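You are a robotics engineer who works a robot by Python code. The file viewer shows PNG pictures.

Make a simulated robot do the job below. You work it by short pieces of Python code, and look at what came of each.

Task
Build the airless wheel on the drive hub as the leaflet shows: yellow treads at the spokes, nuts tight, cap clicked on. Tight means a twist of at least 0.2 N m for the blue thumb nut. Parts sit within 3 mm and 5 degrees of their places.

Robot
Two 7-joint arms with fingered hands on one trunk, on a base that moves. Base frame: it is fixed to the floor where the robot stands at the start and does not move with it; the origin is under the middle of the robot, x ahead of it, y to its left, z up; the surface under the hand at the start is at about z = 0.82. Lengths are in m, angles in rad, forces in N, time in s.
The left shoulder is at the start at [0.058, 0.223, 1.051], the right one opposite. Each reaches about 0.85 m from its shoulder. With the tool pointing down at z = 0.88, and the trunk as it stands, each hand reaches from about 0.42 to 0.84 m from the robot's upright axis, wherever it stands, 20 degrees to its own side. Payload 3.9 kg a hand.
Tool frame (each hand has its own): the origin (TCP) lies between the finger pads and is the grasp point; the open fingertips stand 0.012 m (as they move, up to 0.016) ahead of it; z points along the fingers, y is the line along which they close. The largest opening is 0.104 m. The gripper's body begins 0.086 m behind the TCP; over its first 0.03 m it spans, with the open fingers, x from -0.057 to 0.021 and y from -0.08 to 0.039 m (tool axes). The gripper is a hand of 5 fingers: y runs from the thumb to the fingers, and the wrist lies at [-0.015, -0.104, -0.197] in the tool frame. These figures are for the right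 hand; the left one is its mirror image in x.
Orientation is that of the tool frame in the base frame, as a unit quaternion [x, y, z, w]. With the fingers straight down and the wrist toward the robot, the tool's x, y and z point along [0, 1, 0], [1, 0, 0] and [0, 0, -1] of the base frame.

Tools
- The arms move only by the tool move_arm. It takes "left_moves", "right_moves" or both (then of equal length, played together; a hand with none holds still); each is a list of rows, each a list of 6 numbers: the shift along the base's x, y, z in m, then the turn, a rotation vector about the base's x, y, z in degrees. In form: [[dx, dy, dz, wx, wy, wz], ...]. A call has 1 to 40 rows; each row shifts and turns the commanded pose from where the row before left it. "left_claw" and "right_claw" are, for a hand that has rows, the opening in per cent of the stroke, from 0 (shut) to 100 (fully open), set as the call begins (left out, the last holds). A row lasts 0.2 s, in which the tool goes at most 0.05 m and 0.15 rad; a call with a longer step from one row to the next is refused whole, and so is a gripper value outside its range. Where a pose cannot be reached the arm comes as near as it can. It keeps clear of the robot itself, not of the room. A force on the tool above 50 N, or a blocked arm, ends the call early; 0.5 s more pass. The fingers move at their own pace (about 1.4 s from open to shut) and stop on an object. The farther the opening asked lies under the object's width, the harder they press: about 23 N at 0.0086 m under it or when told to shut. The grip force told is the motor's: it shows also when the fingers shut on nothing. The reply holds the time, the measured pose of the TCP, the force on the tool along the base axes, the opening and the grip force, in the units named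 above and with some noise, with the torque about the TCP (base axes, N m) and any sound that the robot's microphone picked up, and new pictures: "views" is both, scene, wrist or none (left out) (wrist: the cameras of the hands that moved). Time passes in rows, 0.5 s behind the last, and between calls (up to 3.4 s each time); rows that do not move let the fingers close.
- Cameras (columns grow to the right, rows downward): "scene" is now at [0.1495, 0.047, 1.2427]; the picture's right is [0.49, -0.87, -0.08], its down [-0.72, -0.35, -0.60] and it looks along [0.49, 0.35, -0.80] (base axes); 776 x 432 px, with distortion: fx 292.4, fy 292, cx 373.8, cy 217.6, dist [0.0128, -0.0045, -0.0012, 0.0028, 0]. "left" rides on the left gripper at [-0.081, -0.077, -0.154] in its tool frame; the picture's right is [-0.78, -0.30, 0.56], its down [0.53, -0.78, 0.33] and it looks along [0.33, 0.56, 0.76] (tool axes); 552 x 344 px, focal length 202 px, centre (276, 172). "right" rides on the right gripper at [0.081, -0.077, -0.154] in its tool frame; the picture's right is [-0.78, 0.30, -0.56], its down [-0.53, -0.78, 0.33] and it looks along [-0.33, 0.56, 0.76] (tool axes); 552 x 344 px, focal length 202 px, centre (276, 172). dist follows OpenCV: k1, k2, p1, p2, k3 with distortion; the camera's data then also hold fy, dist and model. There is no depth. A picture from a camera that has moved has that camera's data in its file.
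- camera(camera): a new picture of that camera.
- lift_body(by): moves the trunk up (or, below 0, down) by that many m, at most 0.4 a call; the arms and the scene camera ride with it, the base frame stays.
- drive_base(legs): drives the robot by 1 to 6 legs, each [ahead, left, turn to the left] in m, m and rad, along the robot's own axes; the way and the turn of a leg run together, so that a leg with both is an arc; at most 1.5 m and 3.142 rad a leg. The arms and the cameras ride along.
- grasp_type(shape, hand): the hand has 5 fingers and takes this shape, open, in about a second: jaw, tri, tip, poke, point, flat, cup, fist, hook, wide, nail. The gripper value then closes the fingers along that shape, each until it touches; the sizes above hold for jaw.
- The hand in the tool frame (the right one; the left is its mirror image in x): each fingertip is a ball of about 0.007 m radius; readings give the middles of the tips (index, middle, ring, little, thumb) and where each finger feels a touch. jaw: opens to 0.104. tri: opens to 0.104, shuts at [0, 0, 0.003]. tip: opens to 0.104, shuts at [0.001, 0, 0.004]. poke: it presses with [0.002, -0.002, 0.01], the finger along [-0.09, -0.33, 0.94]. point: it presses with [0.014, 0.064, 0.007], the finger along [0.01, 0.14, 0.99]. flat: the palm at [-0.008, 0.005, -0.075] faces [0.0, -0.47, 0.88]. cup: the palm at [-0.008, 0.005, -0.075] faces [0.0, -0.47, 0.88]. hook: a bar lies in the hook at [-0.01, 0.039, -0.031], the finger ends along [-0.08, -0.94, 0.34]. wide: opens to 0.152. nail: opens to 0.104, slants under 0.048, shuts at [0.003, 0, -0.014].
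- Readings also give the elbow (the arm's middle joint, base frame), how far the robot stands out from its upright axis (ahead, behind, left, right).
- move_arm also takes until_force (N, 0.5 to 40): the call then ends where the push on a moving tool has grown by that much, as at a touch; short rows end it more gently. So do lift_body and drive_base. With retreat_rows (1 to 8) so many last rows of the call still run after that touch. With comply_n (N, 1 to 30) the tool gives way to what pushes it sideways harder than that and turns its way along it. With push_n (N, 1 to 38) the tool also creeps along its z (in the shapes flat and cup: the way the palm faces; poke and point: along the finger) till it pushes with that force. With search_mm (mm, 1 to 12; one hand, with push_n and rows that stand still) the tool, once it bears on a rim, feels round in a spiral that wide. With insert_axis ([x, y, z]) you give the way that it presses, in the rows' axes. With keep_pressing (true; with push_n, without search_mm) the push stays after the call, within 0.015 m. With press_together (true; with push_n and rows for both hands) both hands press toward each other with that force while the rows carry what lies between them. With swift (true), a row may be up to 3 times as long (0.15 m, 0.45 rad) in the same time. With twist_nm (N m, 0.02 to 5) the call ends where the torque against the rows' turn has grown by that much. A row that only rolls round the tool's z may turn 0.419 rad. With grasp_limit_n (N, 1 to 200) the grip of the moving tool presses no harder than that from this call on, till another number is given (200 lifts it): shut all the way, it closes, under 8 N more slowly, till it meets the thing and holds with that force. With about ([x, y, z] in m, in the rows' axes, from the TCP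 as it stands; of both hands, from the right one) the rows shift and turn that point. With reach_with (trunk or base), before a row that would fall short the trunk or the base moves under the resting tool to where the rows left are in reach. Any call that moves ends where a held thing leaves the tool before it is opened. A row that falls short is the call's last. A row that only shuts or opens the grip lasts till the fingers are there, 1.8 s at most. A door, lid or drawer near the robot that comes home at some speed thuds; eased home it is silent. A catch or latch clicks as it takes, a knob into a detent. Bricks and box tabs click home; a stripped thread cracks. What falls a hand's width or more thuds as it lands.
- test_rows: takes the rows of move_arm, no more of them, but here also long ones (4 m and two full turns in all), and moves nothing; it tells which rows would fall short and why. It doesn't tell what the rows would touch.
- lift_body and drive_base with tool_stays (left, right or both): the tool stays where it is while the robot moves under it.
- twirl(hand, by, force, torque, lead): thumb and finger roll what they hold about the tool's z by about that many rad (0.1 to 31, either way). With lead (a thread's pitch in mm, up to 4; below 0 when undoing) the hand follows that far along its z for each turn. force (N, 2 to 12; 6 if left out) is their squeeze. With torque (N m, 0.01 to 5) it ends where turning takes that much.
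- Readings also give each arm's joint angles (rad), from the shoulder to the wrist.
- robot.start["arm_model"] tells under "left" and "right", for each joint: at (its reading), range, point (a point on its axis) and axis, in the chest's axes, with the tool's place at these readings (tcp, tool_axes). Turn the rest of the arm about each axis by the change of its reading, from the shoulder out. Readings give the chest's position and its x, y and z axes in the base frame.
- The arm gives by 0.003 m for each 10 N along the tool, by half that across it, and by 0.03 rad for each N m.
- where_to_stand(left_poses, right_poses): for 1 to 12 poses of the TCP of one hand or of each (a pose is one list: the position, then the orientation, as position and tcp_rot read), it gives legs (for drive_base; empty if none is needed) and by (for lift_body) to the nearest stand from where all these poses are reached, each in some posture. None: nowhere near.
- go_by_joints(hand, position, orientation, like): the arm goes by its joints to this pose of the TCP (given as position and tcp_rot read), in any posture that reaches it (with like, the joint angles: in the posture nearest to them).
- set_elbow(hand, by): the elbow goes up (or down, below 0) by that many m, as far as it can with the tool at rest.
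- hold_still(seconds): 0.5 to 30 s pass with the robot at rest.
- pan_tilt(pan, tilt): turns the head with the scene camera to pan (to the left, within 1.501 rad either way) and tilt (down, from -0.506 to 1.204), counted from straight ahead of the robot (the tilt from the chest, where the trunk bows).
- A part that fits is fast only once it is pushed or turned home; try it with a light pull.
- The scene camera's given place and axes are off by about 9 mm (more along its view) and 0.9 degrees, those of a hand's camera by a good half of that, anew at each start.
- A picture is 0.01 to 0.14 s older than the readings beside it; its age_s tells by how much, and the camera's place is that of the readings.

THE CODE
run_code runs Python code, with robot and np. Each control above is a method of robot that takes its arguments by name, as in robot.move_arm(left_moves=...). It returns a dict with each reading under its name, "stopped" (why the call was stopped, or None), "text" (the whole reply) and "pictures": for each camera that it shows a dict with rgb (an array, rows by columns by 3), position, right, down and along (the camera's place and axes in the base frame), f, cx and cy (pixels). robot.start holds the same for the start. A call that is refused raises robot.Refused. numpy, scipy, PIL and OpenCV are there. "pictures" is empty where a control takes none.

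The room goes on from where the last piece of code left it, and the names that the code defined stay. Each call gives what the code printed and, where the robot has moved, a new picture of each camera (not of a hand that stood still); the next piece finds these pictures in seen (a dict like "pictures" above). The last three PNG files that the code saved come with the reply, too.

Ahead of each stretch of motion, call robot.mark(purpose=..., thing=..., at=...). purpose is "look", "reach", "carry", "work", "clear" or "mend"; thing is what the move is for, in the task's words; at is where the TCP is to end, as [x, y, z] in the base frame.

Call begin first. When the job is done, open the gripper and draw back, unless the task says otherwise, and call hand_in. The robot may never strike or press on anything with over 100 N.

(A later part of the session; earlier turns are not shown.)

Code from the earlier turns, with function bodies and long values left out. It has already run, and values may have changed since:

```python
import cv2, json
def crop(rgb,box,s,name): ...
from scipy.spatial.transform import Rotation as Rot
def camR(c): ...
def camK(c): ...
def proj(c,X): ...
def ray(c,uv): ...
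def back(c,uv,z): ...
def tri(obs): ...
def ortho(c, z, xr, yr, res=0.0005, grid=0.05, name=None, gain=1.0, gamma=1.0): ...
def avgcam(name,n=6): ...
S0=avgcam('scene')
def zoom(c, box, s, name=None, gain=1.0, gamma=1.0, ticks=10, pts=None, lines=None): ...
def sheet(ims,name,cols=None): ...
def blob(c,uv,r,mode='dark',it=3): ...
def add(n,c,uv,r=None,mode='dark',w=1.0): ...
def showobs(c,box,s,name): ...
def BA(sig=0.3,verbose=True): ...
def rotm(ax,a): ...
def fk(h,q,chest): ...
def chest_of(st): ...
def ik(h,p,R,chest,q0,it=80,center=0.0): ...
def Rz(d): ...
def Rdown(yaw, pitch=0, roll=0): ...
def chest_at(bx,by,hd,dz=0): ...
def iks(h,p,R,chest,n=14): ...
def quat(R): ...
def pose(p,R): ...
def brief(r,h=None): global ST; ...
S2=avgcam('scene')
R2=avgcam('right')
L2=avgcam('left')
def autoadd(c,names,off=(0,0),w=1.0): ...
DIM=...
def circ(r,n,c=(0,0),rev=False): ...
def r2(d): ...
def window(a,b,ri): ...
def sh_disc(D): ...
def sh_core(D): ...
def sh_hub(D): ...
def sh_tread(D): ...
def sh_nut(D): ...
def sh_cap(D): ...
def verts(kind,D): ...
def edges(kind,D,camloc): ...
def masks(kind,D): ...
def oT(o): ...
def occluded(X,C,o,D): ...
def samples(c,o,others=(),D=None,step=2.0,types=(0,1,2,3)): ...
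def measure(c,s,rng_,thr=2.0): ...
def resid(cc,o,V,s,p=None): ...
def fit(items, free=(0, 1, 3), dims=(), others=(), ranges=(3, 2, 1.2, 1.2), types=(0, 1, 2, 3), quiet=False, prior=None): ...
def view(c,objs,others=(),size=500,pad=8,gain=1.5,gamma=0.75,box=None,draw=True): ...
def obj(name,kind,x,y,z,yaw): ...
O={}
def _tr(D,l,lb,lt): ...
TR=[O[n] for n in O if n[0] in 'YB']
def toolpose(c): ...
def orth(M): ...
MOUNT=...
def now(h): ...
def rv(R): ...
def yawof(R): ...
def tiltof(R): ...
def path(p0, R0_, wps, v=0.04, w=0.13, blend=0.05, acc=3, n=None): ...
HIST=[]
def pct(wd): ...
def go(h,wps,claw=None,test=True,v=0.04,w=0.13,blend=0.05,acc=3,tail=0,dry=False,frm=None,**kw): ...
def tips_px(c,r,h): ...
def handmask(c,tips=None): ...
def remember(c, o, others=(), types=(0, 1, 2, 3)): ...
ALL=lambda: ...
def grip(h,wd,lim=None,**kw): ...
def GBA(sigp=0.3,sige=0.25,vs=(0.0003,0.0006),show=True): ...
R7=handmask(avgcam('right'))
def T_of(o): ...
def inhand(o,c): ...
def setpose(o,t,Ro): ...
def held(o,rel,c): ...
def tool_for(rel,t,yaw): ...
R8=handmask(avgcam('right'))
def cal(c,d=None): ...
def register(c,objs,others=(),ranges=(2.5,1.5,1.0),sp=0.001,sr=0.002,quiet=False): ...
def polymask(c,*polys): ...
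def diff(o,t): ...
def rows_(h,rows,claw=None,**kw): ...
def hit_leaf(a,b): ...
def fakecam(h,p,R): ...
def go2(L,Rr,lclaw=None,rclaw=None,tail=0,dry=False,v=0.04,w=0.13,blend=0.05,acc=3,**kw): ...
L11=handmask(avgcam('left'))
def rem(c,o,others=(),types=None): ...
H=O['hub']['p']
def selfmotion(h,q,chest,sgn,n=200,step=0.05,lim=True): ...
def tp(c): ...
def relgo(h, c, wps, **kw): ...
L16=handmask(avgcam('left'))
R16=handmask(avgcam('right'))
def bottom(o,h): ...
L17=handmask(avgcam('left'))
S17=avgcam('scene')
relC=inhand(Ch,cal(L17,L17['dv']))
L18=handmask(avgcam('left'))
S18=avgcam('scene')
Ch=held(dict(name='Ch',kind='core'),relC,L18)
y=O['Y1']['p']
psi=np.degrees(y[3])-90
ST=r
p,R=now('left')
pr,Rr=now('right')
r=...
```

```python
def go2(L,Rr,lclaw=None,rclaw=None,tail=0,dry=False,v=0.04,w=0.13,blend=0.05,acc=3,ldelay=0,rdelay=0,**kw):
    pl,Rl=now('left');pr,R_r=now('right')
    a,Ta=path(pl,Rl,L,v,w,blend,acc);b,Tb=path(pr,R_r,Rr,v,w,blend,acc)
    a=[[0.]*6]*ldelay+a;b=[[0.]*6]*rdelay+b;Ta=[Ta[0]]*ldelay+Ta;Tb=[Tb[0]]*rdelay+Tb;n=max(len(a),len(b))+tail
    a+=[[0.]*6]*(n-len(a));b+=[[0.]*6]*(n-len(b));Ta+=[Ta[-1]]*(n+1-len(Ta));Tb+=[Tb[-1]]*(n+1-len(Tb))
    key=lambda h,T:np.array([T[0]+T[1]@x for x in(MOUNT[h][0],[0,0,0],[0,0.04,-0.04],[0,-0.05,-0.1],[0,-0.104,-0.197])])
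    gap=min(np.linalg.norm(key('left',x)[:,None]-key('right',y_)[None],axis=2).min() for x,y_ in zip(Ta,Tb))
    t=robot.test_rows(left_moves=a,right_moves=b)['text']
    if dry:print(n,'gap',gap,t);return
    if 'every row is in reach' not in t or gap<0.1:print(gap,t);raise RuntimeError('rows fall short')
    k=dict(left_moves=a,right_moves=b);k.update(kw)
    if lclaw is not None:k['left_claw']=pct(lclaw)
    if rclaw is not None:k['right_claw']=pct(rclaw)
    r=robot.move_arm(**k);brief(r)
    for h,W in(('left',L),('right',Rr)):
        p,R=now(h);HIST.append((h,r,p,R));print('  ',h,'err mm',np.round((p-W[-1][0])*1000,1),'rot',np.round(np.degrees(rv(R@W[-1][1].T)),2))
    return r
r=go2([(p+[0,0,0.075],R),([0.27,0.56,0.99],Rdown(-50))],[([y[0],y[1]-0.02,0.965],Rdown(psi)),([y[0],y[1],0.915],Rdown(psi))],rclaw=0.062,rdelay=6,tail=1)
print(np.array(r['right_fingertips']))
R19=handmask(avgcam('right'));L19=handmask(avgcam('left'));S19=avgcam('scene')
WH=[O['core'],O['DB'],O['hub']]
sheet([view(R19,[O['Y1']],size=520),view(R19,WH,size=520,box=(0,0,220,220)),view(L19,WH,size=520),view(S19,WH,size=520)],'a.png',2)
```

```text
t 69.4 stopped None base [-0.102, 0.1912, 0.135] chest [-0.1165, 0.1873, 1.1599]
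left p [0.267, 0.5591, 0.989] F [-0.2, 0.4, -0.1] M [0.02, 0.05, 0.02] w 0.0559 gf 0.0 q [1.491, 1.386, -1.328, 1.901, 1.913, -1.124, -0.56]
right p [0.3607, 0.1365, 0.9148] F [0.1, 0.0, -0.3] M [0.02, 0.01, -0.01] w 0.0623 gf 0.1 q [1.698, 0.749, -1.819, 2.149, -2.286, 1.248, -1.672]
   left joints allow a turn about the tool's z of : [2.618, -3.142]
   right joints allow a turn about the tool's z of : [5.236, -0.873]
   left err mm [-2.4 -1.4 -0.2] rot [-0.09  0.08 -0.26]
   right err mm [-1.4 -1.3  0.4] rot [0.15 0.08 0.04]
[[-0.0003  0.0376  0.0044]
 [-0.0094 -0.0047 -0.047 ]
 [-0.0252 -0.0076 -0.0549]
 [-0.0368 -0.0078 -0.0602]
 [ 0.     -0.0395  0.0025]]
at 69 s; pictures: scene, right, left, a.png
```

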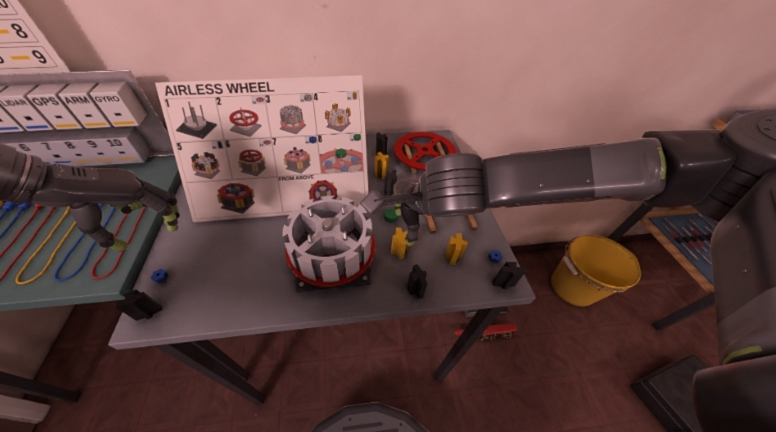

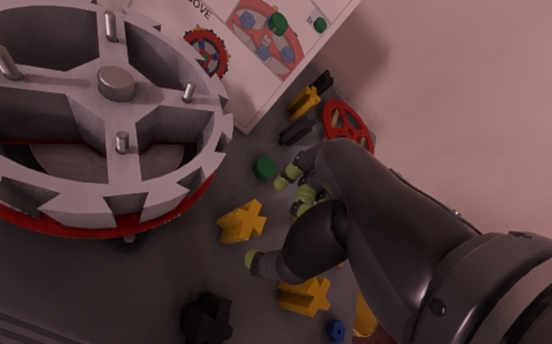

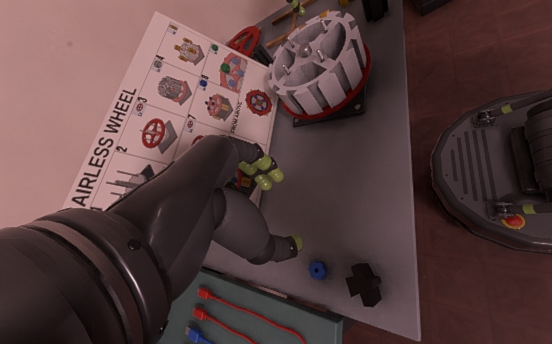

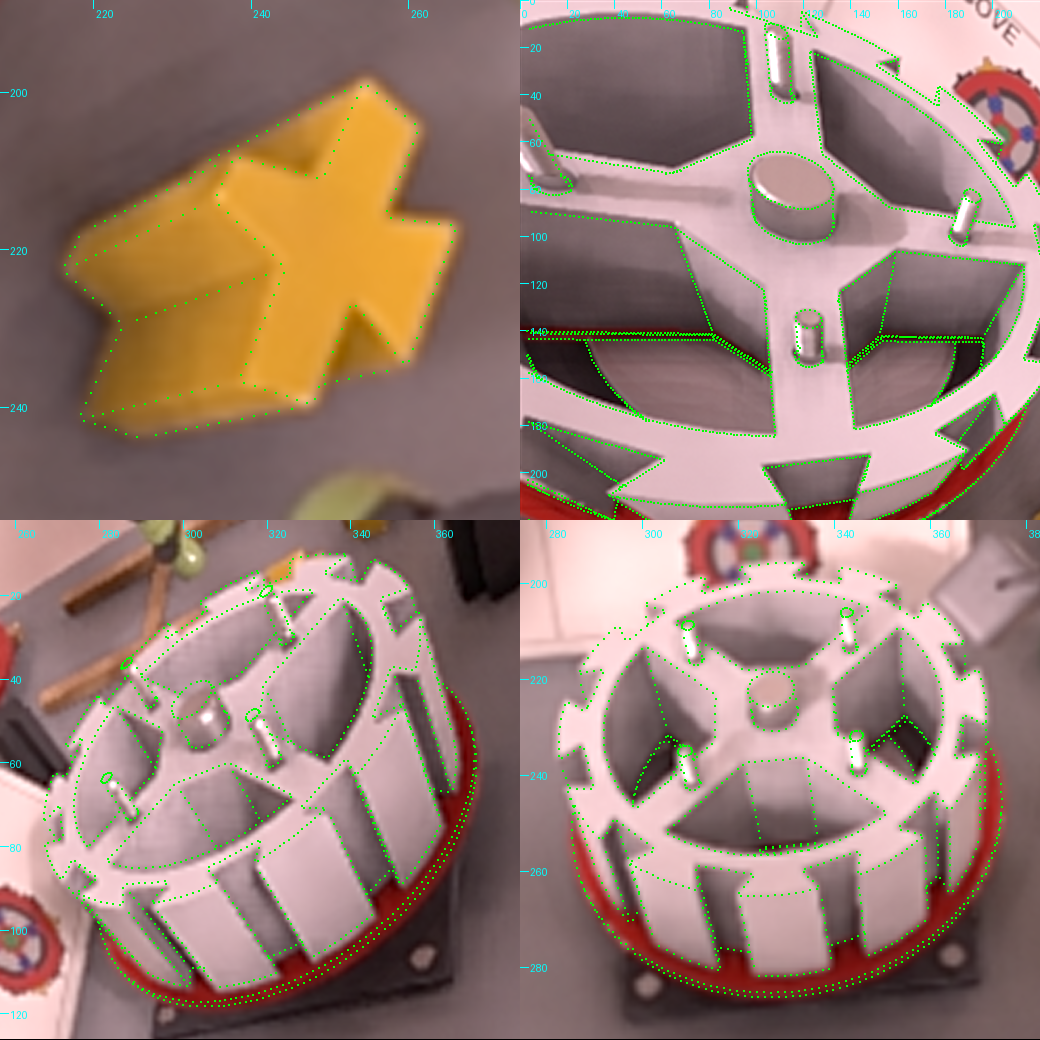

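```python
print(DIM)
register(R19,[O['core'],O['DB'],O['hub'],O['Y1'],O['B1']]);register(L19,[O['core'],O['DB'],O['hub']]);register(S19,[O['DB'],O['Y2'],O['B1'],O['B2']],WH)
# sizes from single close views, each with its own free pose
def solo(o,c): t=dict(o);t['p']=o['p'].copy();return (t,[c])
fit([solo(O['core'],R19),solo(O['core0'],L11),solo(O['core0'],R8),solo(Ch,L18)],(0,1,2,3),['cri','ca','cb','ch','cs','cf','cm','cw','cR'][:8],ranges=(1.5,1,1))
fit([solo(O['Y1'],R19),solo(O['Y1'],L18),solo(O['Y1'],R16),solo(O['Y2'],R16),solo(O['B1'],R19),solo(O['B1'],R16),solo(O['B1'],L16),solo(O['B3'],R7),solo(O['B2'],R16)],(0,1,3),['tw','twi','tp1','td','tdn','tdw','tl','tlb','tlt','yl','ylb','ylt','tH'],ranges=(1.5,1,1),others=[O['Y3']])
best=[]
for a in(30,-150):
    t=dict(O['B6']);t['p']=O['B6']['p'].copy();t['p'][2]=0.879;t['p'][3]=np.radians(a);fit([(t,[L19,S0,S2,R2,L2])],(0,1,3),ranges=(3,2,1.2,1));best.append(t)
sheet([view(c,[t],size=390,gain=3) for t in best for c in(L19,S2,L2,R2)],'a.png',4)
sheet([zoom(L19,(300,250,340,290),12,None,2,0.75),zoom(R19,(316,310,356,350),12,None,2,0.75),zoom(R7,(20,125,120,225),4.8,None,2,0.75)],'b.png')
```

```text
{'dR': 0.092, 'dri': 0.0685, 'da': 0.0245, 'db': 0.009, 'dh': np.float64(0.009298324040503738), 'ds': 0.0034, 'dt': 0.004, 'rs': 0.045, 'cR': np.float64(0.08469508234150148), 'cri': np.float64(0.06735333716082484), 'ca': np.float64(0.023622878258040336), 'cb': np.float64(0.008314841551262305), 'ch': np.float64(0.009394520833209827), 'cs': np.float64(0.0030779342139436914), 'ct': 0.06, 'cf': np.float64(0.07451785077778865), 'cm': np.float64(0.0071736821479420594), 'cw': np.float64(0.011239747842225983), 'fR': np.float64(0.05620647540319205), 'shR': 0.009, 'shH': np.float64(0.07975994205481383), 'stR': 0.0025, 'stH': 0.086, 'tH':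 np.float64(0.05896993733768532), 'tw': np.float64(0.022021606591497753), 'tp0': -0.005, 'tp1': np.float64(0.005484740158611154), 'td': np.float64(-0.015770432726384457), 'tdn': np.float64(0.0062309640122458895), 'tdw': np.float64(0.010397300373207885), 'tl': np.float64(0.012737013380488665), 'tlb': np.float64(0.006533751764751492), 'tlt': np.float64(0.003467586821596177), 'nR': 0.014, 'nr': 0.011, 'nH': 0.014, 'nh': 0.003, 'kR': 0.016, 'kH': 0.014, 'yl': np.float64(0.018035775910584105), 'ylb': np.float64(0.006532982723681438), 'ylt': np.float64(0.003246975076916388), 'twi': np.float64(0.020450620743655352)}
reg right shift(base) mm [-0.9  0.1 -1. ] rot [-0.13 -0.17  0.09] [('core', 1355, 0.37), ('DB', 354, 0.41), ('hub', 191, 0.44), ('Y1', 151, 0.19), ('B1', 116, 0.19)]
reg left shift(base) mm [ 0.4 -2.5  0.7] rot [-0.    0.03  0.2 ] [('core', 741, 0.14), ('DB', 106, 0.26), ('hub', 133, 0.25)]
reg scene shift(base) mm [0.8 0.1 0.7] rot [ 0.04  0.05 -0.07] [('DB', 185, 0.36), ('Y2', 96, 0.2), ('B1', 78, 0.12), ('B2', 90, 0.18)]
core [0.3415 0.2832 0.924 ] [7.81 0.   0.  ] res [(1414, 0.15)]
core0 [0.3257 0.5019 0.8792] [8.12 0.   0.  ] res [(873, 0.11)]
core0 [0.3265 0.5014 0.8795] [8.1 0.  0. ] res [(1032, 0.16)]
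Ch [0.3414 0.2834 0.9249] [ 7.27 -0.09  0.02] res [(902, 0.13)]
{'cri': np.float64(67.56), 'ca': np.float64(23.4), 'cb': np.float64(8.13), 'ch': np.float64(9.93), 'cs': np.float64(3.56), 'cf': np.float64(74.48), 'cm': np.float64(7.27), 'cw': np.float64(11.24)}
Y1 [0.3607 0.1378 0.8793] [103.79   0.     0.  ] res [(153, 0.15)]
Y1 [0.3611 0.1378 0.8793] [104.01   0.     0.  ] res [(181, 0.14)]
Y1 [0.3611 0.1378 0.8793] [104.07   0.     0.  ] res [(137, 0.17)]
Y2 [0.3498 0.0214 0.8795] [-102.43    0.      0.  ] res [(104, 0.17)]
B1 [0.2712 0.1065 0.8791] [-69.9   0.    0. ] res [(116, 0.14)]
B1 [0.2712 0.1064 0.8791] [-69.85   0.     0.  ] res [(118, 0.11)]
B1 [0.271  0.1063 0.8791] [-69.77   0.     0.  ] res [(167, 0.16)]
B3 [0.549  0.1531 0.8783] [-109.13    0.      0.  ] res [(224, 0.17)]
B2 [ 0.2884 -0.0731  0.8791] [179.6   0.    0. ] res [(118, 0.13)]
{'tw': np.float64(22.27), 'twi': np.float64(20.27), 'tp1': np.float64(5.34), 'td': np.float64(-15.74), 'tdn': np.float64(6.25), 'tdw': np.float64(10.28), 'tl': np.float64(12.64), 'tlb': np.float64(6.53), 'tlt': np.float64(3.34), 'yl': np.float64(18.14), 'ylb': np.float64(6.59), 'ylt': np.float64(3.24), 'tH': np.float64(58.75)}
B6 [0.2044 0.6133 0.879 ] [32.05  0.    0.  ] res [(60, 0.29), (92, 0.24), (81, 0.3), (68, 0.24), (40, 0.2)]
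B6 [0.2054 0.614  0.879 ] [-148.39    0.      0.  ] res [(91, 0.31), (136, 0.27), (107, 0.18), (86, 0.25), (53, 0.23)]
at 69 s; pictures: a.png, b.png
```

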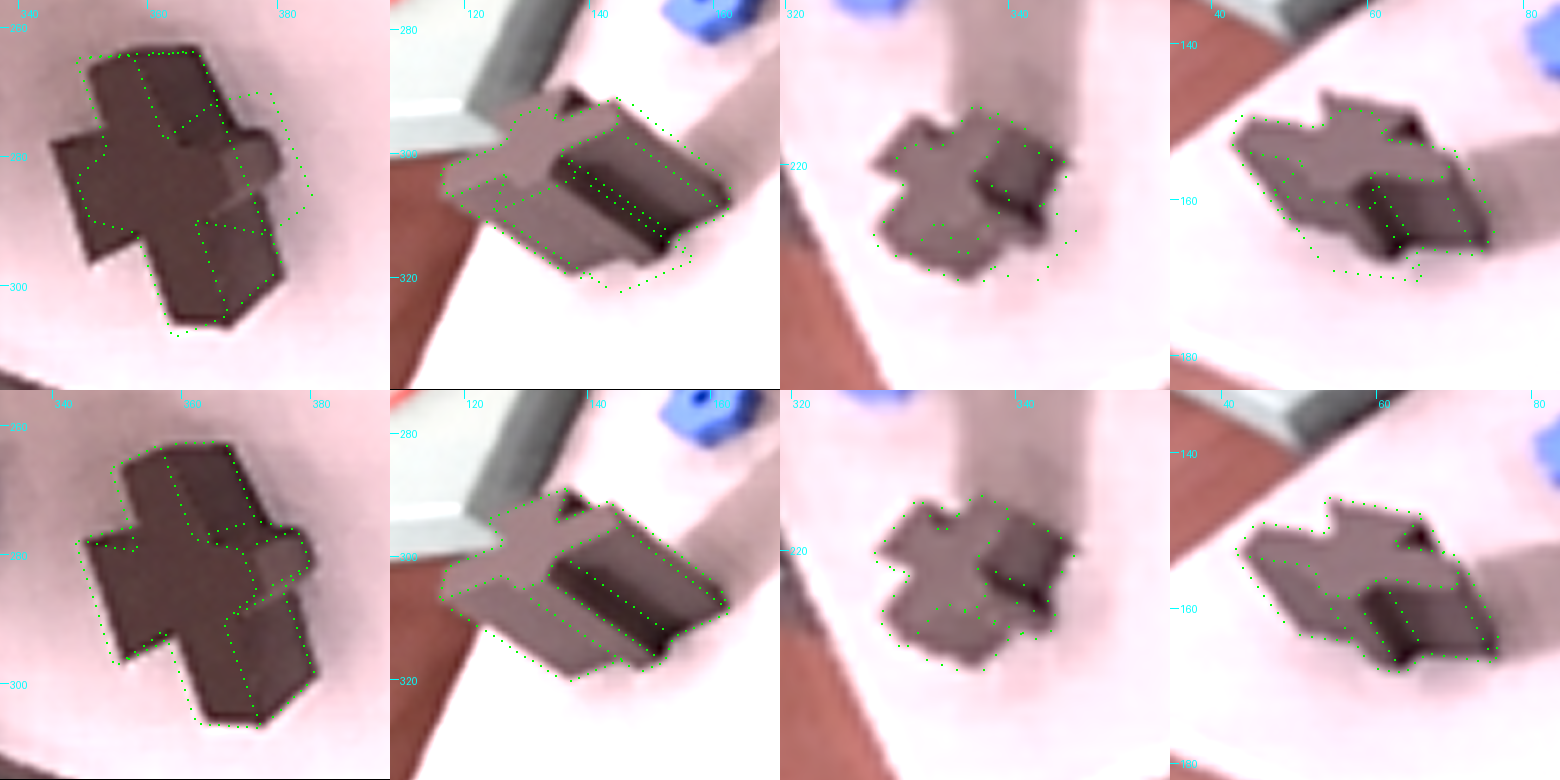

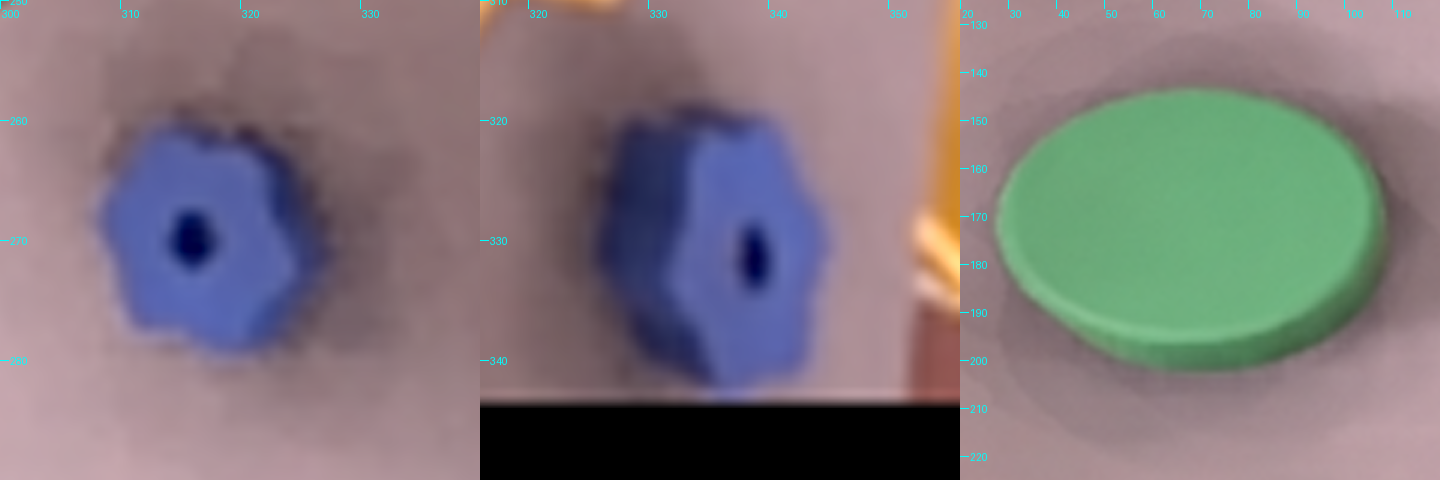

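```python
O['B6']['p']=best[1]['p'].copy()
for c in(L19,S0,S2,R2,L2):rem(c,O['B6'])
for c in(R19,L19,S19):rem(c,O['core'],[O['hub']])
rem(R19,O['hub'],[O['core'],O['DB']]);rem(R19,O['Y1']);rem(R19,O['B1']);rem(S19,O['B1']);rem(S19,O['Y2']);rem(S19,O['B6'])
for n in('Y1','B1','B3','D2'):rem(L16,O[n],TR)
GBA(vs=(0.0007,0.001),show=['hub','core','DB','Y1','B6'])
H=O['hub']['p'];CO=O['core']
def slot(a):
    # a: slot number 0..11 counted from the window axis; the tread's top middle and its outward heading
    c=CO['p'];ph=np.degrees(c[3])+15+30*a;return np.array([c[0]+0.0908*np.cos(np.radians(ph)),c[1]+0.0908*np.sin(np.radians(ph)),c[2]-0.001]),(ph+180)%360-180
for a in range(12):print(a,slot(a))
register(R19,[O['core'],O['hub'],O['Y1'],O['B1']])
y=O['Y1']['p'];psi=np.degrees(y[3])-90
r=relgo('right',R19,[([y[0],y[1],y[2]-0.004],Rdown(psi))],v=0.02,acc=2,tail=1)
R20=handmask(avgcam('right'));register(R20,[O['core'],O['Y1'],O['B1']],WH);print(tp(R20)[1].T@(y[:3]-tp(R20)[0]))
sheet([view(R20,[O['Y1']],size=700,pad=30)],'a.png')
```

```text
scene [ -0.77   3.55 -10.54] [-0.78  0.38 -0.45] sd [0.7 0.8 0.7]
left [-2.61  2.04 -9.95] [0.04 0.27 0.04] sd [0.7 0.7 0.7]
right [ 4.57 -3.52  2.27] [0.46 0.23 0.24] sd [0.7 0.7 0.7]
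hub [0.3418 0.2841 0.8586] 8.42 sd [0.6 0.6 0.7]
Y1 [0.3616 0.139  0.8792] 103.89 sd [0.6 0.6 0.7]
DB [0.3421 0.2843 0.8634] 8.19 sd [0.6 0.6 0.7]
B6 [0.2059 0.6151 0.8786] -149.38 sd [0.7 0.6 0.8]
core [0.342  0.2845 0.9248] 7.79 sd [0.6 0.6 0.7]
view offsets mm {24: [-0.2, -0.1, -0.1], 25: [1.2, -0.5, 1.2], 30: [-0.0, 0.4, -0.3], 37: [-0.1, 0.0, -0.2], 38: [-0.7, -1.0, -0.2], 39: [-0.0, -0.1, -0.2]}
0 (array([0.4257, 0.3197, 0.9238]), np.float64(22.79237460822179))
1 (array([0.3969, 0.3568, 0.9238]), np.float64(52.79237460822179))
2 (array([0.3534, 0.3746, 0.9238]), np.float64(82.79237460822179))
3 (array([0.3068, 0.3682, 0.9238]), np.float64(112.79237460822179))
4 (array([0.2697, 0.3394, 0.9238]), np.float64(142.7923746082218))
5 (array([0.2519, 0.2959, 0.9238]), np.float64(172.7923746082218))
6 (array([0.2583, 0.2493, 0.9238]), np.float64(-157.2076253917782))
7 (array([0.2871, 0.2122, 0.9238]), np.float64(-127.20762539177821))
8 (array([0.3306, 0.1944, 0.9238]), np.float64(-97.20762539177821))
9 (array([0.3772, 0.2008, 0.9238]), np.float64(-67.20762539177821))
10 (array([0.4143, 0.2296, 0.9238]), np.float64(-37.20762539177821))
11 (array([0.4321, 0.2731, 0.9238]), np.float64(-7.207625391778265))
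reg right shift(base) mm [-0.4  0.3  0.1] rot [-0.1  -0.07  0.05] [('core', 1397, 0.14), ('hub', 199, 0.27), ('Y1', 151, 0.17), ('B1', 117, 0.11)]
t 70.6 stopped None base [-0.102, 0.1912, 0.135] chest [-0.1165, 0.1874, 1.1599]
right p [0.3622, 0.1394, 0.8748] F [0.4, 0.5, 0.0] M [-0.02, -0.03, -0.01] w 0.0623 gf 0.1 q [1.611, 0.726, -1.855, 2.105, -2.396, 1.208, -1.637]
   right joints allow a turn about the tool's z of : [5.236, -0.873]
  at [0.3638 0.1399 0.8747] err mm [ 2.2  0.9 -0.5] rot err [ 0.06  0.01 -0.06] rows 5
reg right shift(base) mm [-0.8 -1.2  0.7] rot [-0.    0.04  0.1 ] [('core', 1270, 0.15), ('Y1', 152, 0.16), ('B1', 110, 0.18)]
[ 0.0004 -0.0014 -0.0038]
at 71 s; pictures: scene, right, a.png
```

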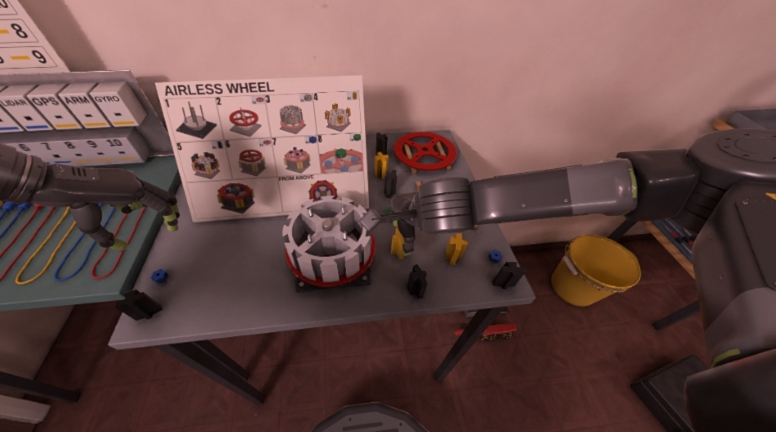

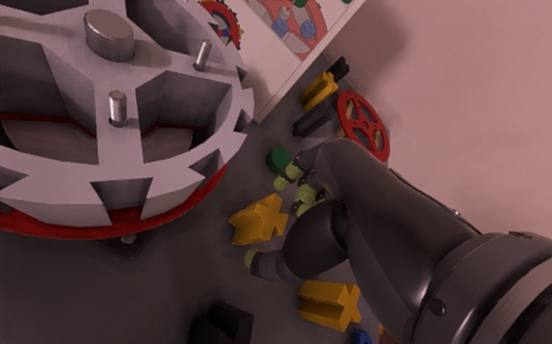

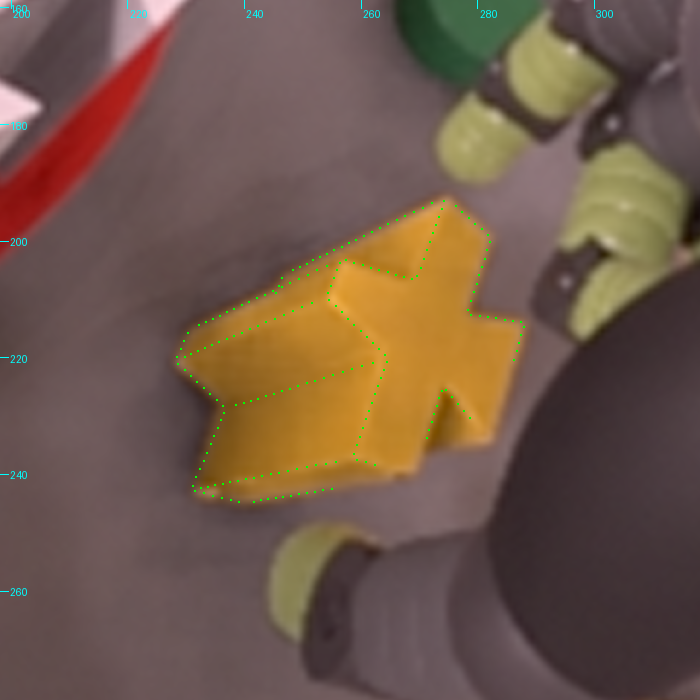

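```python
r=grip('right',0.031,lim=9)
R21=handmask(avgcam('right'));register(R21,[O['core'],O['B1']],WH)
Th=dict(name='Th',kind='ytread',p=O['Y1']['p'].copy());fit([(Th,[R21])],(0,1,2,3,4,5),ranges=(3,2,1.2,1),prior=[.003,.003,.002,.1,.05,.05]);print(diff(Th,O['Y1']['p']))
sheet([view(R21,[Th],size=700,pad=30)],'a.png')
```

```text
t 71.9 stopped None base [-0.102, 0.1912, 0.135] chest [-0.1165, 0.1874, 1.1599]
right p [0.362, 0.1393, 0.8748] F [-0.7, 0.2, -0.4] M [0.03, -0.01, 0.01] w 0.0371 gf 9.0 q [1.611, 0.726, -1.855, 2.107, -2.398, 1.208, -1.637]
   left_mean force : [0.02, -0.03, 0.05]
   right_mean force : [-0.09, -0.01, 0.27]
   right_touch : [[0.0008, 0.0205, 0.0037], None, None, None, [0.0009, -0.022, 0.0027]]
   right joints allow a turn about the tool's z of : [5.236, -0.873]
[[ 0.0004  0.0246  0.0038]
 [-0.0093 -0.0026 -0.0516]
 [-0.0004 -0.0278  0.0026]]
reg right shift(base) mm [-0.8 -1.3  0.7] rot [-0.01  0.05  0.12] [('core', 1267, 0.15), ('B1', 113, 0.18)]
Th [0.3614 0.1399 0.8797] [103.8    0.13   0.2 ] res [(120, 0.15)]
(array([-0.2,  0.9,  0.5]), np.float64(-0.1), array([0.13, 0.2 ]))
at 72 s; pictures: scene, right, a.png
```

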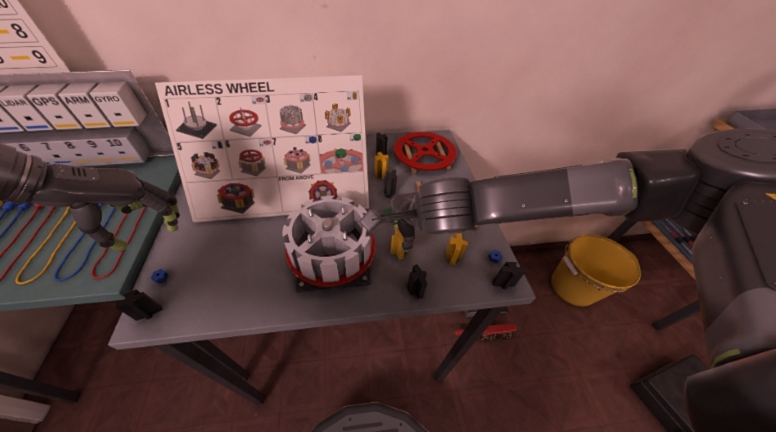

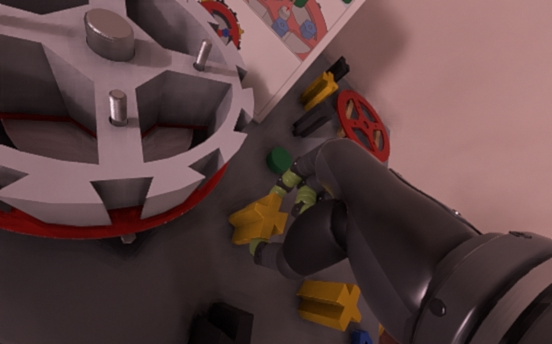

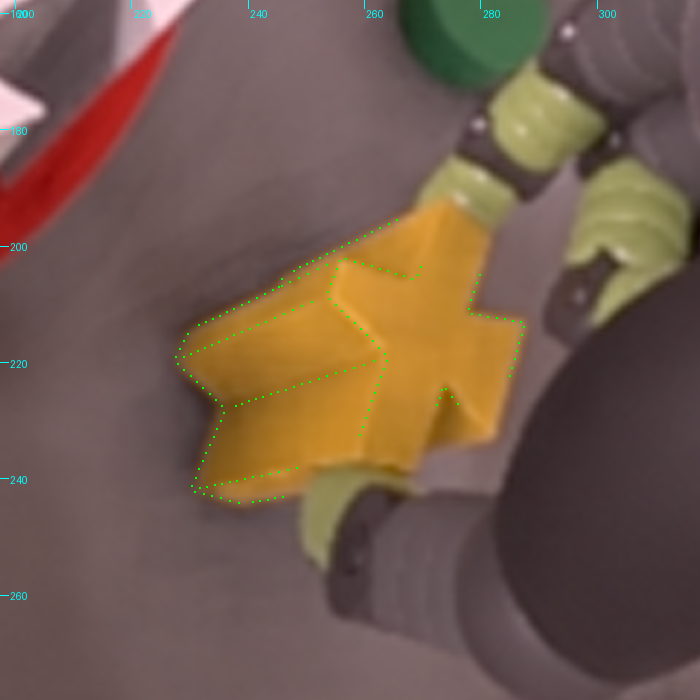

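```python
def reltool(o,c):
    p,R=tp(c);t,Ro=oT(o);return R.T@(t-p),R.T@Ro
def held2(o,rel,c):
    p,R=tp(c);return setpose(o,p+R@rel[0],R@rel[1])
relT=reltool(Th,R21);print(relT[0])
sp,sy=slot(4)
pt,Rt=tool_for(relT,[sp[0],sp[1],CO['p'][2]+0.004+DIM['tH']],sy)
robot.mark(purpose='carry',thing='yellow tread',at=[sp[0],sp[1],0.92])
p,R=tp(R21)
r=relgo('right',R21,[([p[0]-0.01,p[1],1.02],Rdown(yawof(R)+5)),(pt+[0,0,0.035],Rt),(pt,Rt)],v=0.035,blend=0.035,tail=2)
def look3(h='right'):
    o='left' if h=='right' else 'right'
    return handmask(avgcam(h)),avgcam('scene'),handmask(avgcam(o))
Rc,Sc,Lc=look3()
Th=held2(Th,relT,Rc);register(Rc,[O['core'],O['hub'],O['DB']],[Th]);Th=held2(Th,relT,Rc);print(diff(Th,np.r_[sp,np.radians(sy)]))
sheet([view(c,[Th]+WH,size=520,box=b) for c,b in((Rc,(190,160,330,300)),(Sc,(260,190,340,270)),(Lc,(290,20,390,120)))],'a.png')
```

```text
[ 0.0015 -0.0011 -0.0044]
t 75.7 stopped None base [-0.102, 0.1912, 0.135] chest [-0.1148, 0.1891, 1.1569]
right p [0.2709, 0.3389, 0.9817] F [0.9, -0.3, -0.9] M [0.04, -0.01, 0.01] w 0.0377 gf 9.0 q [1.822, 0.265, -1.679, 1.972, -1.986, 1.082, -2.065]
   left_mean force : [0.0, -0.09, 0.09]
   right_mean force : [0.0, 0.18, -0.3]
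   right_touch : [[0.0009, 0.0202, 0.0039], None, None, None, [0.0009, -0.0231, 0.003]]
   right joints allow a turn about the tool's z of : [6.283, -0.524]
  at [0.271  0.3396 0.9829] err mm [-0.5  0.2 -0.2] rot err [-0.17 -0.23  0.05] rows 16
reg right shift(base) mm [ 0.2 -1.7 -0.3] rot [ 0.   -0.01  0.1 ] [('core', 510, 0.16), ('hub', 23, 0.19), ('DB', 178, 0.28)]
(array([-0.3, -1.3, 63.2]), np.float64(0.16), array([-0.17, -0.24]))
at 76 s; pictures: scene, right, a.png
```

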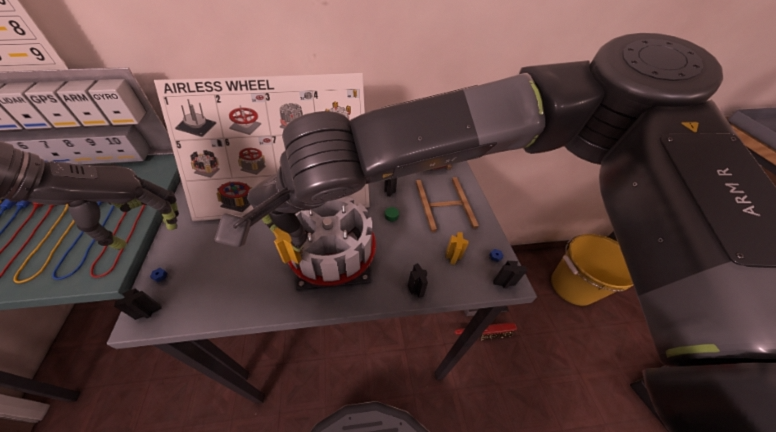

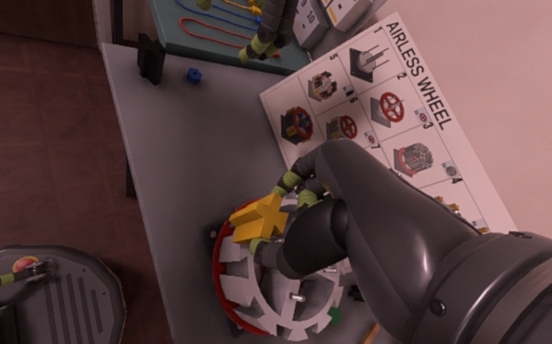

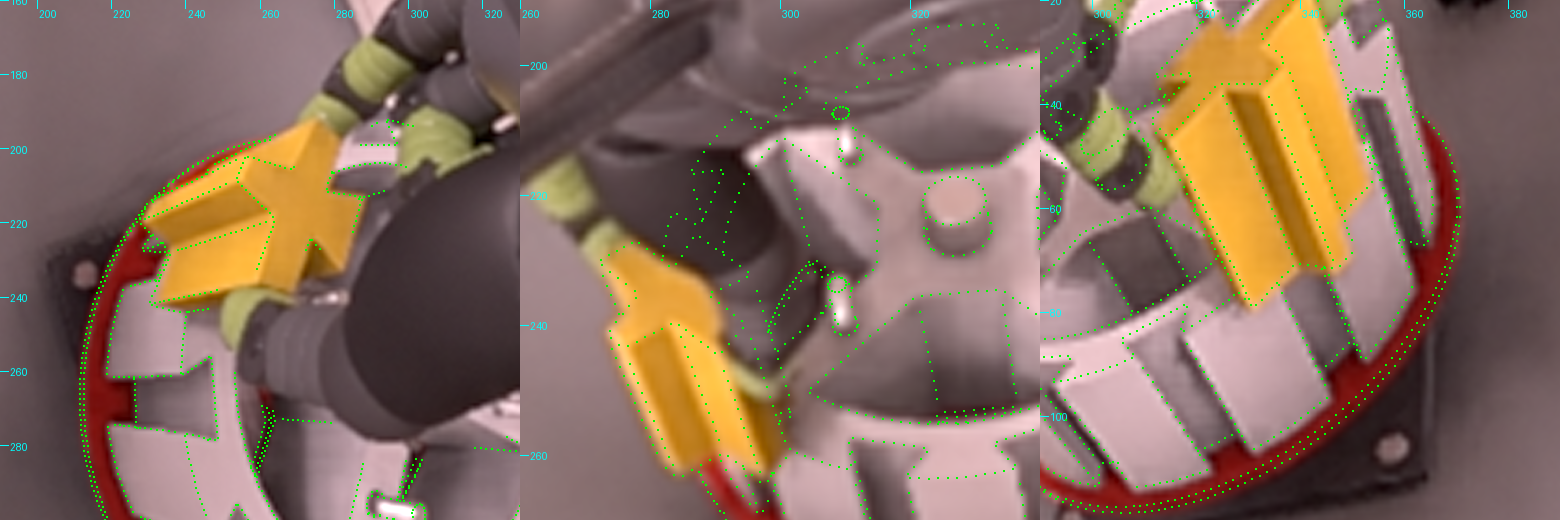

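```python
def capsules(st):
    out={}
    for h in('left','right'):
        sx=1 if h=='right' else -1;p=np.array(st[h+'_position']);R=Rot.from_quat(st[h+'_tcp_rot']).as_matrix();W=lambda x,y,z:p+R@np.array([sx*x,y,z])
        _,_,pts,axs=fk(h,st[h+'_joint angles'],chest_of(st));tips=np.array(st[h+'_fingertips'])*[sx,1,1]
        body=[(pts[1],pts[3],0.065),(pts[3],pts[5],0.045),(pts[5]-axs[5]*0.018,pts[5]+axs[5]*0.018,0.045),(pts[5],pts[6],0.036),(pts[6],W(-0.012,-0.03,-0.115),0.034),
              (W(0.005,-0.03,-0.12),W(0.005,0.02,-0.08),0.022),(W(-0.035,-0.03,-0.12),W(-0.035,0.02,-0.08),0.022),(W(0.088,-0.088,-0.168),W(0.083,-0.08,-0.158),0.022),(W(0.085,-0.085,-0.165),W(0,-0.09,-0.18),0.009)]
        t=tips[4];m=np.array([t[0],t[1]-0.018,t[2]-0.024]);m2=np.array([0,-0.05,-0.05])
        fing=[(W(*t),W(*m),0.0095),(W(*m),W(*m2),0.0125),(W(*m2),W(0,-0.04,-0.09),0.018)]
        for k in range(4):
            t=tips[k];b=np.array([0.008-0.019*k,0.025,-0.08])
            if t[2]>-0.03: m=np.array([t[0],max(t[1]+0.016,0.04),-0.025]);m2=np.array([t[0],max(t[1]+0.012,0.045),-0.05])
            else: m=np.array([t[0],0.014,t[2]+0.016]);m2=np.array([t[0],0.032,t[2]+0.006])
            fing+=[(W(*t),W(*m),0.008),(W(*m),W(*m2),0.0095),(W(*m2),W(*b),0.011)]
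        out[h]=(body,fing)
    return out
def setcaps(c,st=None):
    K=capsules(st or ST);c['caps']=[]
    for h in K: c['caps']+=K[h][1]+(K[h][0] if h!=c['name'] else K[h][0][:2])
    if c['name']!='scene':
        m=np.zeros((344,552),np.uint8)
        cv2.fillPoly(m,[np.array([(316,134),(347,132),(392,163),(484,226),(552,224),(552,344),(392,344),(352,290),(338,262),(308,205),(308,160)])],1)
        cv2.fillPoly(m,[np.array([(335,192),(305,200),(286,222),(279,250),(288,280),(310,283),(352,268)])],1)
        c['mask']=(m[:,::-1] if c['name']=='left' else m)>0
    c['state']={k:v for k,v in (st or ST).items() if k!='pictures'}
    return c
def capocc(X,C,caps):
    d=X-C;L=np.linalg.norm(d,axis=1);d=d/L[:,None];occ=np.zeros(len(X),bool)
    for a,b,r_ in caps:
        n=max(2,int(np.linalg.norm(b-a)/r_*2)+1);Q=a+np.linspace(0,1,n)[:,None]*(b-a)-C
        t=d@Q.T;dist2=(Q**2).sum(1)[None]-t*t
        occ|=((dist2<r_*r_)&(t>0)&(t<L[:,None]+0.002)).any(1)
    return occ
_samples=samples
def samples(c,o,others=(),D=None,step=2.0,types=(0,1,2,3)):
    s=_samples(c,o,others,D,step,types)
    if 'caps' in c and len(s['u']):
        t,R=oT(o);V=verts(o['kind'],D or DIM);X=(V[s['e'][:,0]]*(1-s['fr'][:,None])+V[s['e'][:,1]]*s['fr'][:,None])@R.T+t
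        ok=~capocc(X,cal(c)['position'],c['caps']);s={k:v[ok] for k,v in s.items()}
    return s
def look3(h='right'):
    o='left' if h=='right' else 'right'
    return setcaps(avgcam(h,4)),setcaps(avgcam('scene',4)),setcaps(avgcam(o,4))
for c in(Rc,Sc,Lc):setcaps(c)
def dove(o,sp,sy):
    # offset of the dovetail's lower end from its place: radial, tangential, height over the core (mm); yaw, tilts (deg)
    t,R=oT(o);b=t+R@[-0.010,0,-DIM['tH']];Rs=Rz(sy);e=Rs.T@(b-sp)+[0.010,0,0];e[2]=b[2]-CO['p'][2]
    return np.round(e*1000,2),np.round(np.degrees(rv(Rs.T@R)),2)
for c in(Rc,Sc,Lc):register(c,[O['core'],O['hub'],O['DB']],[Th])
Th=held2(Th,relT,Rc);print('rigid',dove(Th,sp,sy))
for cs in([Rc],[Rc,Sc],[Rc,Lc],[Sc,Lc],[Rc,Sc,Lc]):
    t=dict(Th);t['p']=Th['p'].copy();fit([(t,cs)],(0,1,2,3,4,5),others=WH,ranges=(2,1.2,1),quiet=True,prior=[.003,.003,.001,.1,.05,.05]);print([c['name'] for c in cs],dove(t,sp,sy))
Th=t
sheet([view(c,[Th]+WH,size=520,box=b) for c,b in((Rc,(190,160,330,300)),(Sc,(260,190,340,270)),(Lc,(290,20,390,120)))],'a.png')
```

```text
reg right shift(base) mm [ 0. -2. -0.] rot [ 0.07 -0.03  0.14] [('core', 394, 0.16), ('hub', 11, 0.35), ('DB', 164, 0.31)]
reg scene shift(base) mm [ 0.4 -0.2 -0.5] rot [ 0.06 -0.01 -0.03] [('core', 410, 0.15), ('hub', 44, 0.16), ('DB', 157, 0.3)]
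reg left shift(base) mm [ 0.2 -0.6  1.9] rot [ 0.09 -0.04 -0.03] [('core', 535, 0.13), ('hub', 50, 0.25), ('DB', 118, 0.32)]
rigid (array([-0.72,  1.22,  3.86]), array([-0.08,  0.27,  0.19]))
['right'] (array([-1.97,  0.36,  2.99]), array([-0.09,  0.56,  0.55]))
['right', 'scene'] (array([-2.13,  0.14,  2.64]), array([-0.06,  0.44,  0.74]))
['right', 'left'] (array([-1.99,  0.25,  3.49]), array([-0.4 ,  0.7 ,  0.16]))
['scene', 'left'] (array([-2.15,  0.38,  3.32]), array([-0.51,  0.22, -0.22]))
['right', 'scene', 'left'] (array([-2.06,  0.22,  3.43]), array([-0.39,  0.64,  0.39]))
at 76 s; pictures: a.png
```

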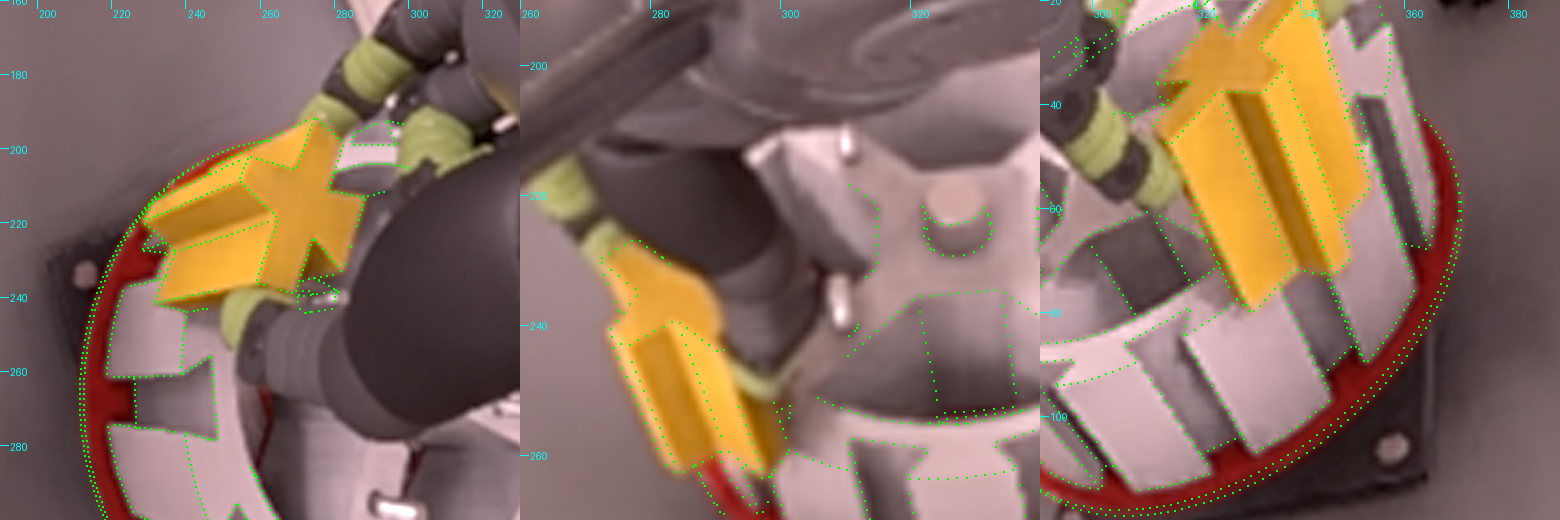

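```python
def correction(Th,c,sp,sy,height):
    # one row that puts the held tread upright over the slot, its foot 'height' over the core
    rel=reltool(Th,c);p,R=tp(c);pt,Rt=tool_for(rel,[sp[0],sp[1],CO['p'][2]+height+DIM['tH']],sy)
    return np.r_[pt-p,np.degrees(rv(Rt@R.T))]
def assess(Th,rel,h='right',static=None,show=True,name='a.png'):
    cs=look3(h);static=static or WH+PLACED
    Th=held2(Th,rel,cs[0]);use=[]
    for c in cs:
        if len(samples(c,O['core'],static+[Th])['u'])>60: register(c,static,[Th],quiet=True);use.append(c)
    Th=held2(Th,rel,cs[0]);p0=Th['p'].copy()
    fit([(Th,cs[:1])],(0,1,2,3,4,5),others=static,ranges=(4,2.5,1.5,1),quiet=True,prior=[.003,.003,.001,.1,.05,.05]);print('own',dove(Th,sp,sy))
    use=[c for c in use if len(samples(c,Th,static)['u'])>25]
    fit([(Th,use)],(0,1,2,3,4,5),others=static,ranges=(1.5,1,1),prior=[.003,.003,.001,.1,.05,.05]);print('all',[c['name'] for c in use],dove(Th,sp,sy))
    if show:
        ims=[]
        for c in cs:
            t,R=oT(Th);m=t-R[:,2]*0.04;u=proj(cal(c),m);k=0.07*c['f']/max(0.05,(m-c['position'])@c['along'])
            if 0<u[0]<c['rgb'].shape[1] and -10<u[1]<c['rgb'].shape[0]:ims.append(view(c,[Th]+static,size=500,box=(u[0]-k,u[1]-k,u[0]+k,u[1]+k),gain=2.0))
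        sheet(ims,name)
    return Th,cs
PLACED=[]
row=correction(Th,Rc,sp,sy,0.002);print(row);relT=reltool(Th,Rc)
r=rows_('right',[row,[0]*6])
Th,cs=assess(Th,relT)
```

```text
[-0.0008  0.0014 -0.0013  0.079   0.7411 -0.3875]
t 76.2 stopped None base [-0.102, 0.1912, 0.135] chest [-0.1147, 0.1892, 1.1569]
right p [0.271, 0.3411, 0.9808] F [0.3, 0.0, -0.2] M [0.02, 0.0, 0.0] w 0.0383 gf 8.8 q [1.819, 0.26, -1.679, 1.967, -1.983, 1.087, -2.056]
   right_touch : [[0.0027, 0.0192, 0.0037], None, None, None, [0.0, -0.0236, 0.0032]]
   right joints allow a turn about the tool's z of : [6.283, -0.524]
  at [0.2708 0.3414 0.9815] yaw 52.52 tilt [-0.3   0.13]
own (array([0.93, 0.98, 2.22]), array([ 0.67, -0.5 ,  2.55]))
Th [0.2691 0.339  0.9861] [145.43  -0.2    0.7 ] res [(153, 0.24), (81, 0.21), (178, 0.2)]
all ['right', 'scene', 'left'] (array([0.73, 0.85, 2.46]), array([ 0.57, -0.45,  2.64]))
at 76 s; pictures: scene, a.png
```

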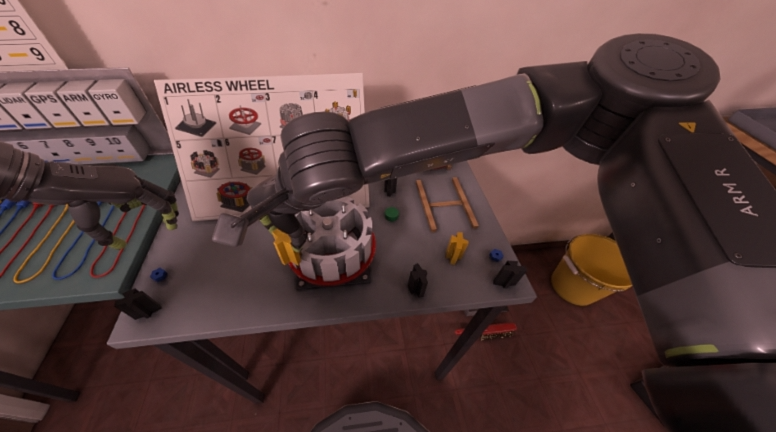

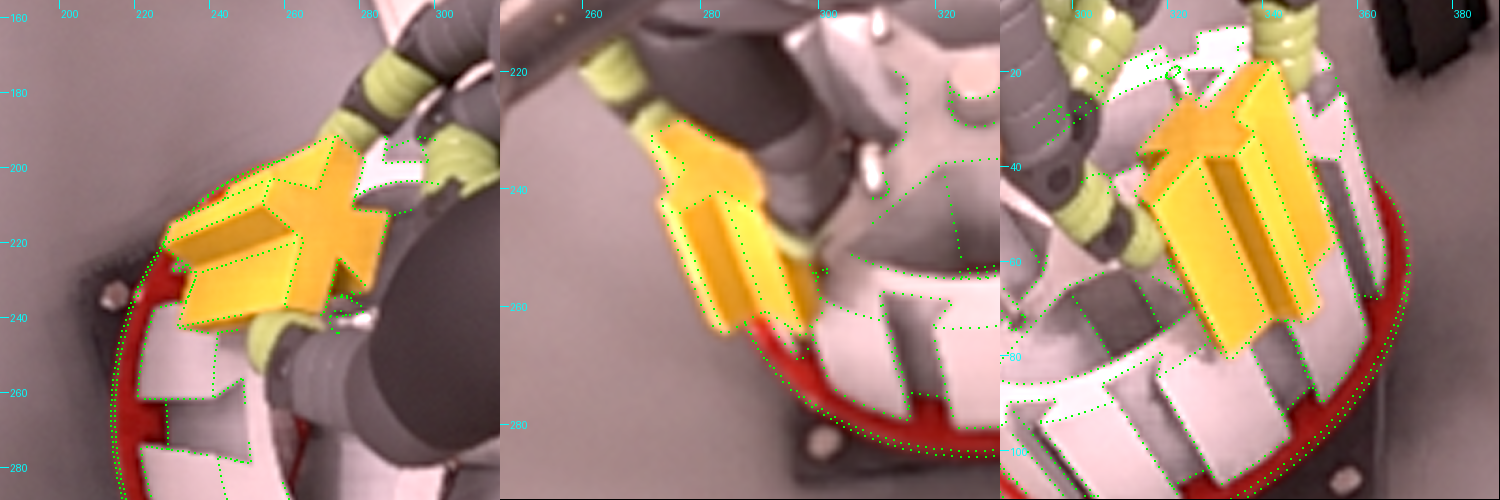

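```python
print(np.array(ST['right_fingertips']))
row=correction(Th,cs[0],sp,sy,0.0018);print(row);relT=reltool(Th,cs[0])
r=rows_('right',[row]+[[0,0,-0.001,0,0,0]]*5+[[0,0,-0.002,0,0,0]]*3,until_force=2)
print(np.array(ST['right_fingertips']))
Th,cs=assess(Th,relT)
```

```text
[[ 0.0006  0.0244  0.0041]
 [-0.0091 -0.0015 -0.0586]
 [-0.0254 -0.0057 -0.0657]
 [-0.0365 -0.005  -0.0694]
 [-0.0007 -0.0279  0.0024]]
[ 0.0007  0.0004 -0.0007  0.1824 -0.7038 -2.6387]
t 78.4 stopped None base [-0.102, 0.1912, 0.135] chest [-0.1147, 0.1892, 1.1569]
right p [0.2711, 0.3412, 0.9696] F [0.0, -0.1, -0.8] M [0.01, -0.01, -0.01] w 0.0371 gf 9.1 q [1.799, 0.248, -1.698, 1.976, -2.044, 1.101, -1.981]
   right_touch : [[0.0013, 0.0199, 0.0039], None, None, None, [0.0025, -0.0219, 0.0032]]
   right joints allow a turn about the tool's z of : [6.109, -0.524]
  at [0.2722 0.3415 0.9693] yaw 50.1 tilt [ 0.16 -0.15]
[[ 0.      0.0235  0.0044]
 [-0.0091 -0.0015 -0.0586]
 [-0.0254 -0.0057 -0.0657]
 [-0.0365 -0.005  -0.0694]
 [ 0.     -0.0274  0.0033]]
own (array([ 0.76, -0.08, -9.43]), array([ 0.9 , -0.03, -1.3 ]))
Th [0.2699 0.3408 0.9743] [141.28  -0.6    0.57] res [(163, 0.26), (70, 0.22), (168, 0.3)]
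all ['right', 'scene', 'left'] (array([ 0.75, -0.14, -9.33]), array([ 0.82, -0.08, -1.51]))
at 78 s; pictures: scene, right, a.png
```

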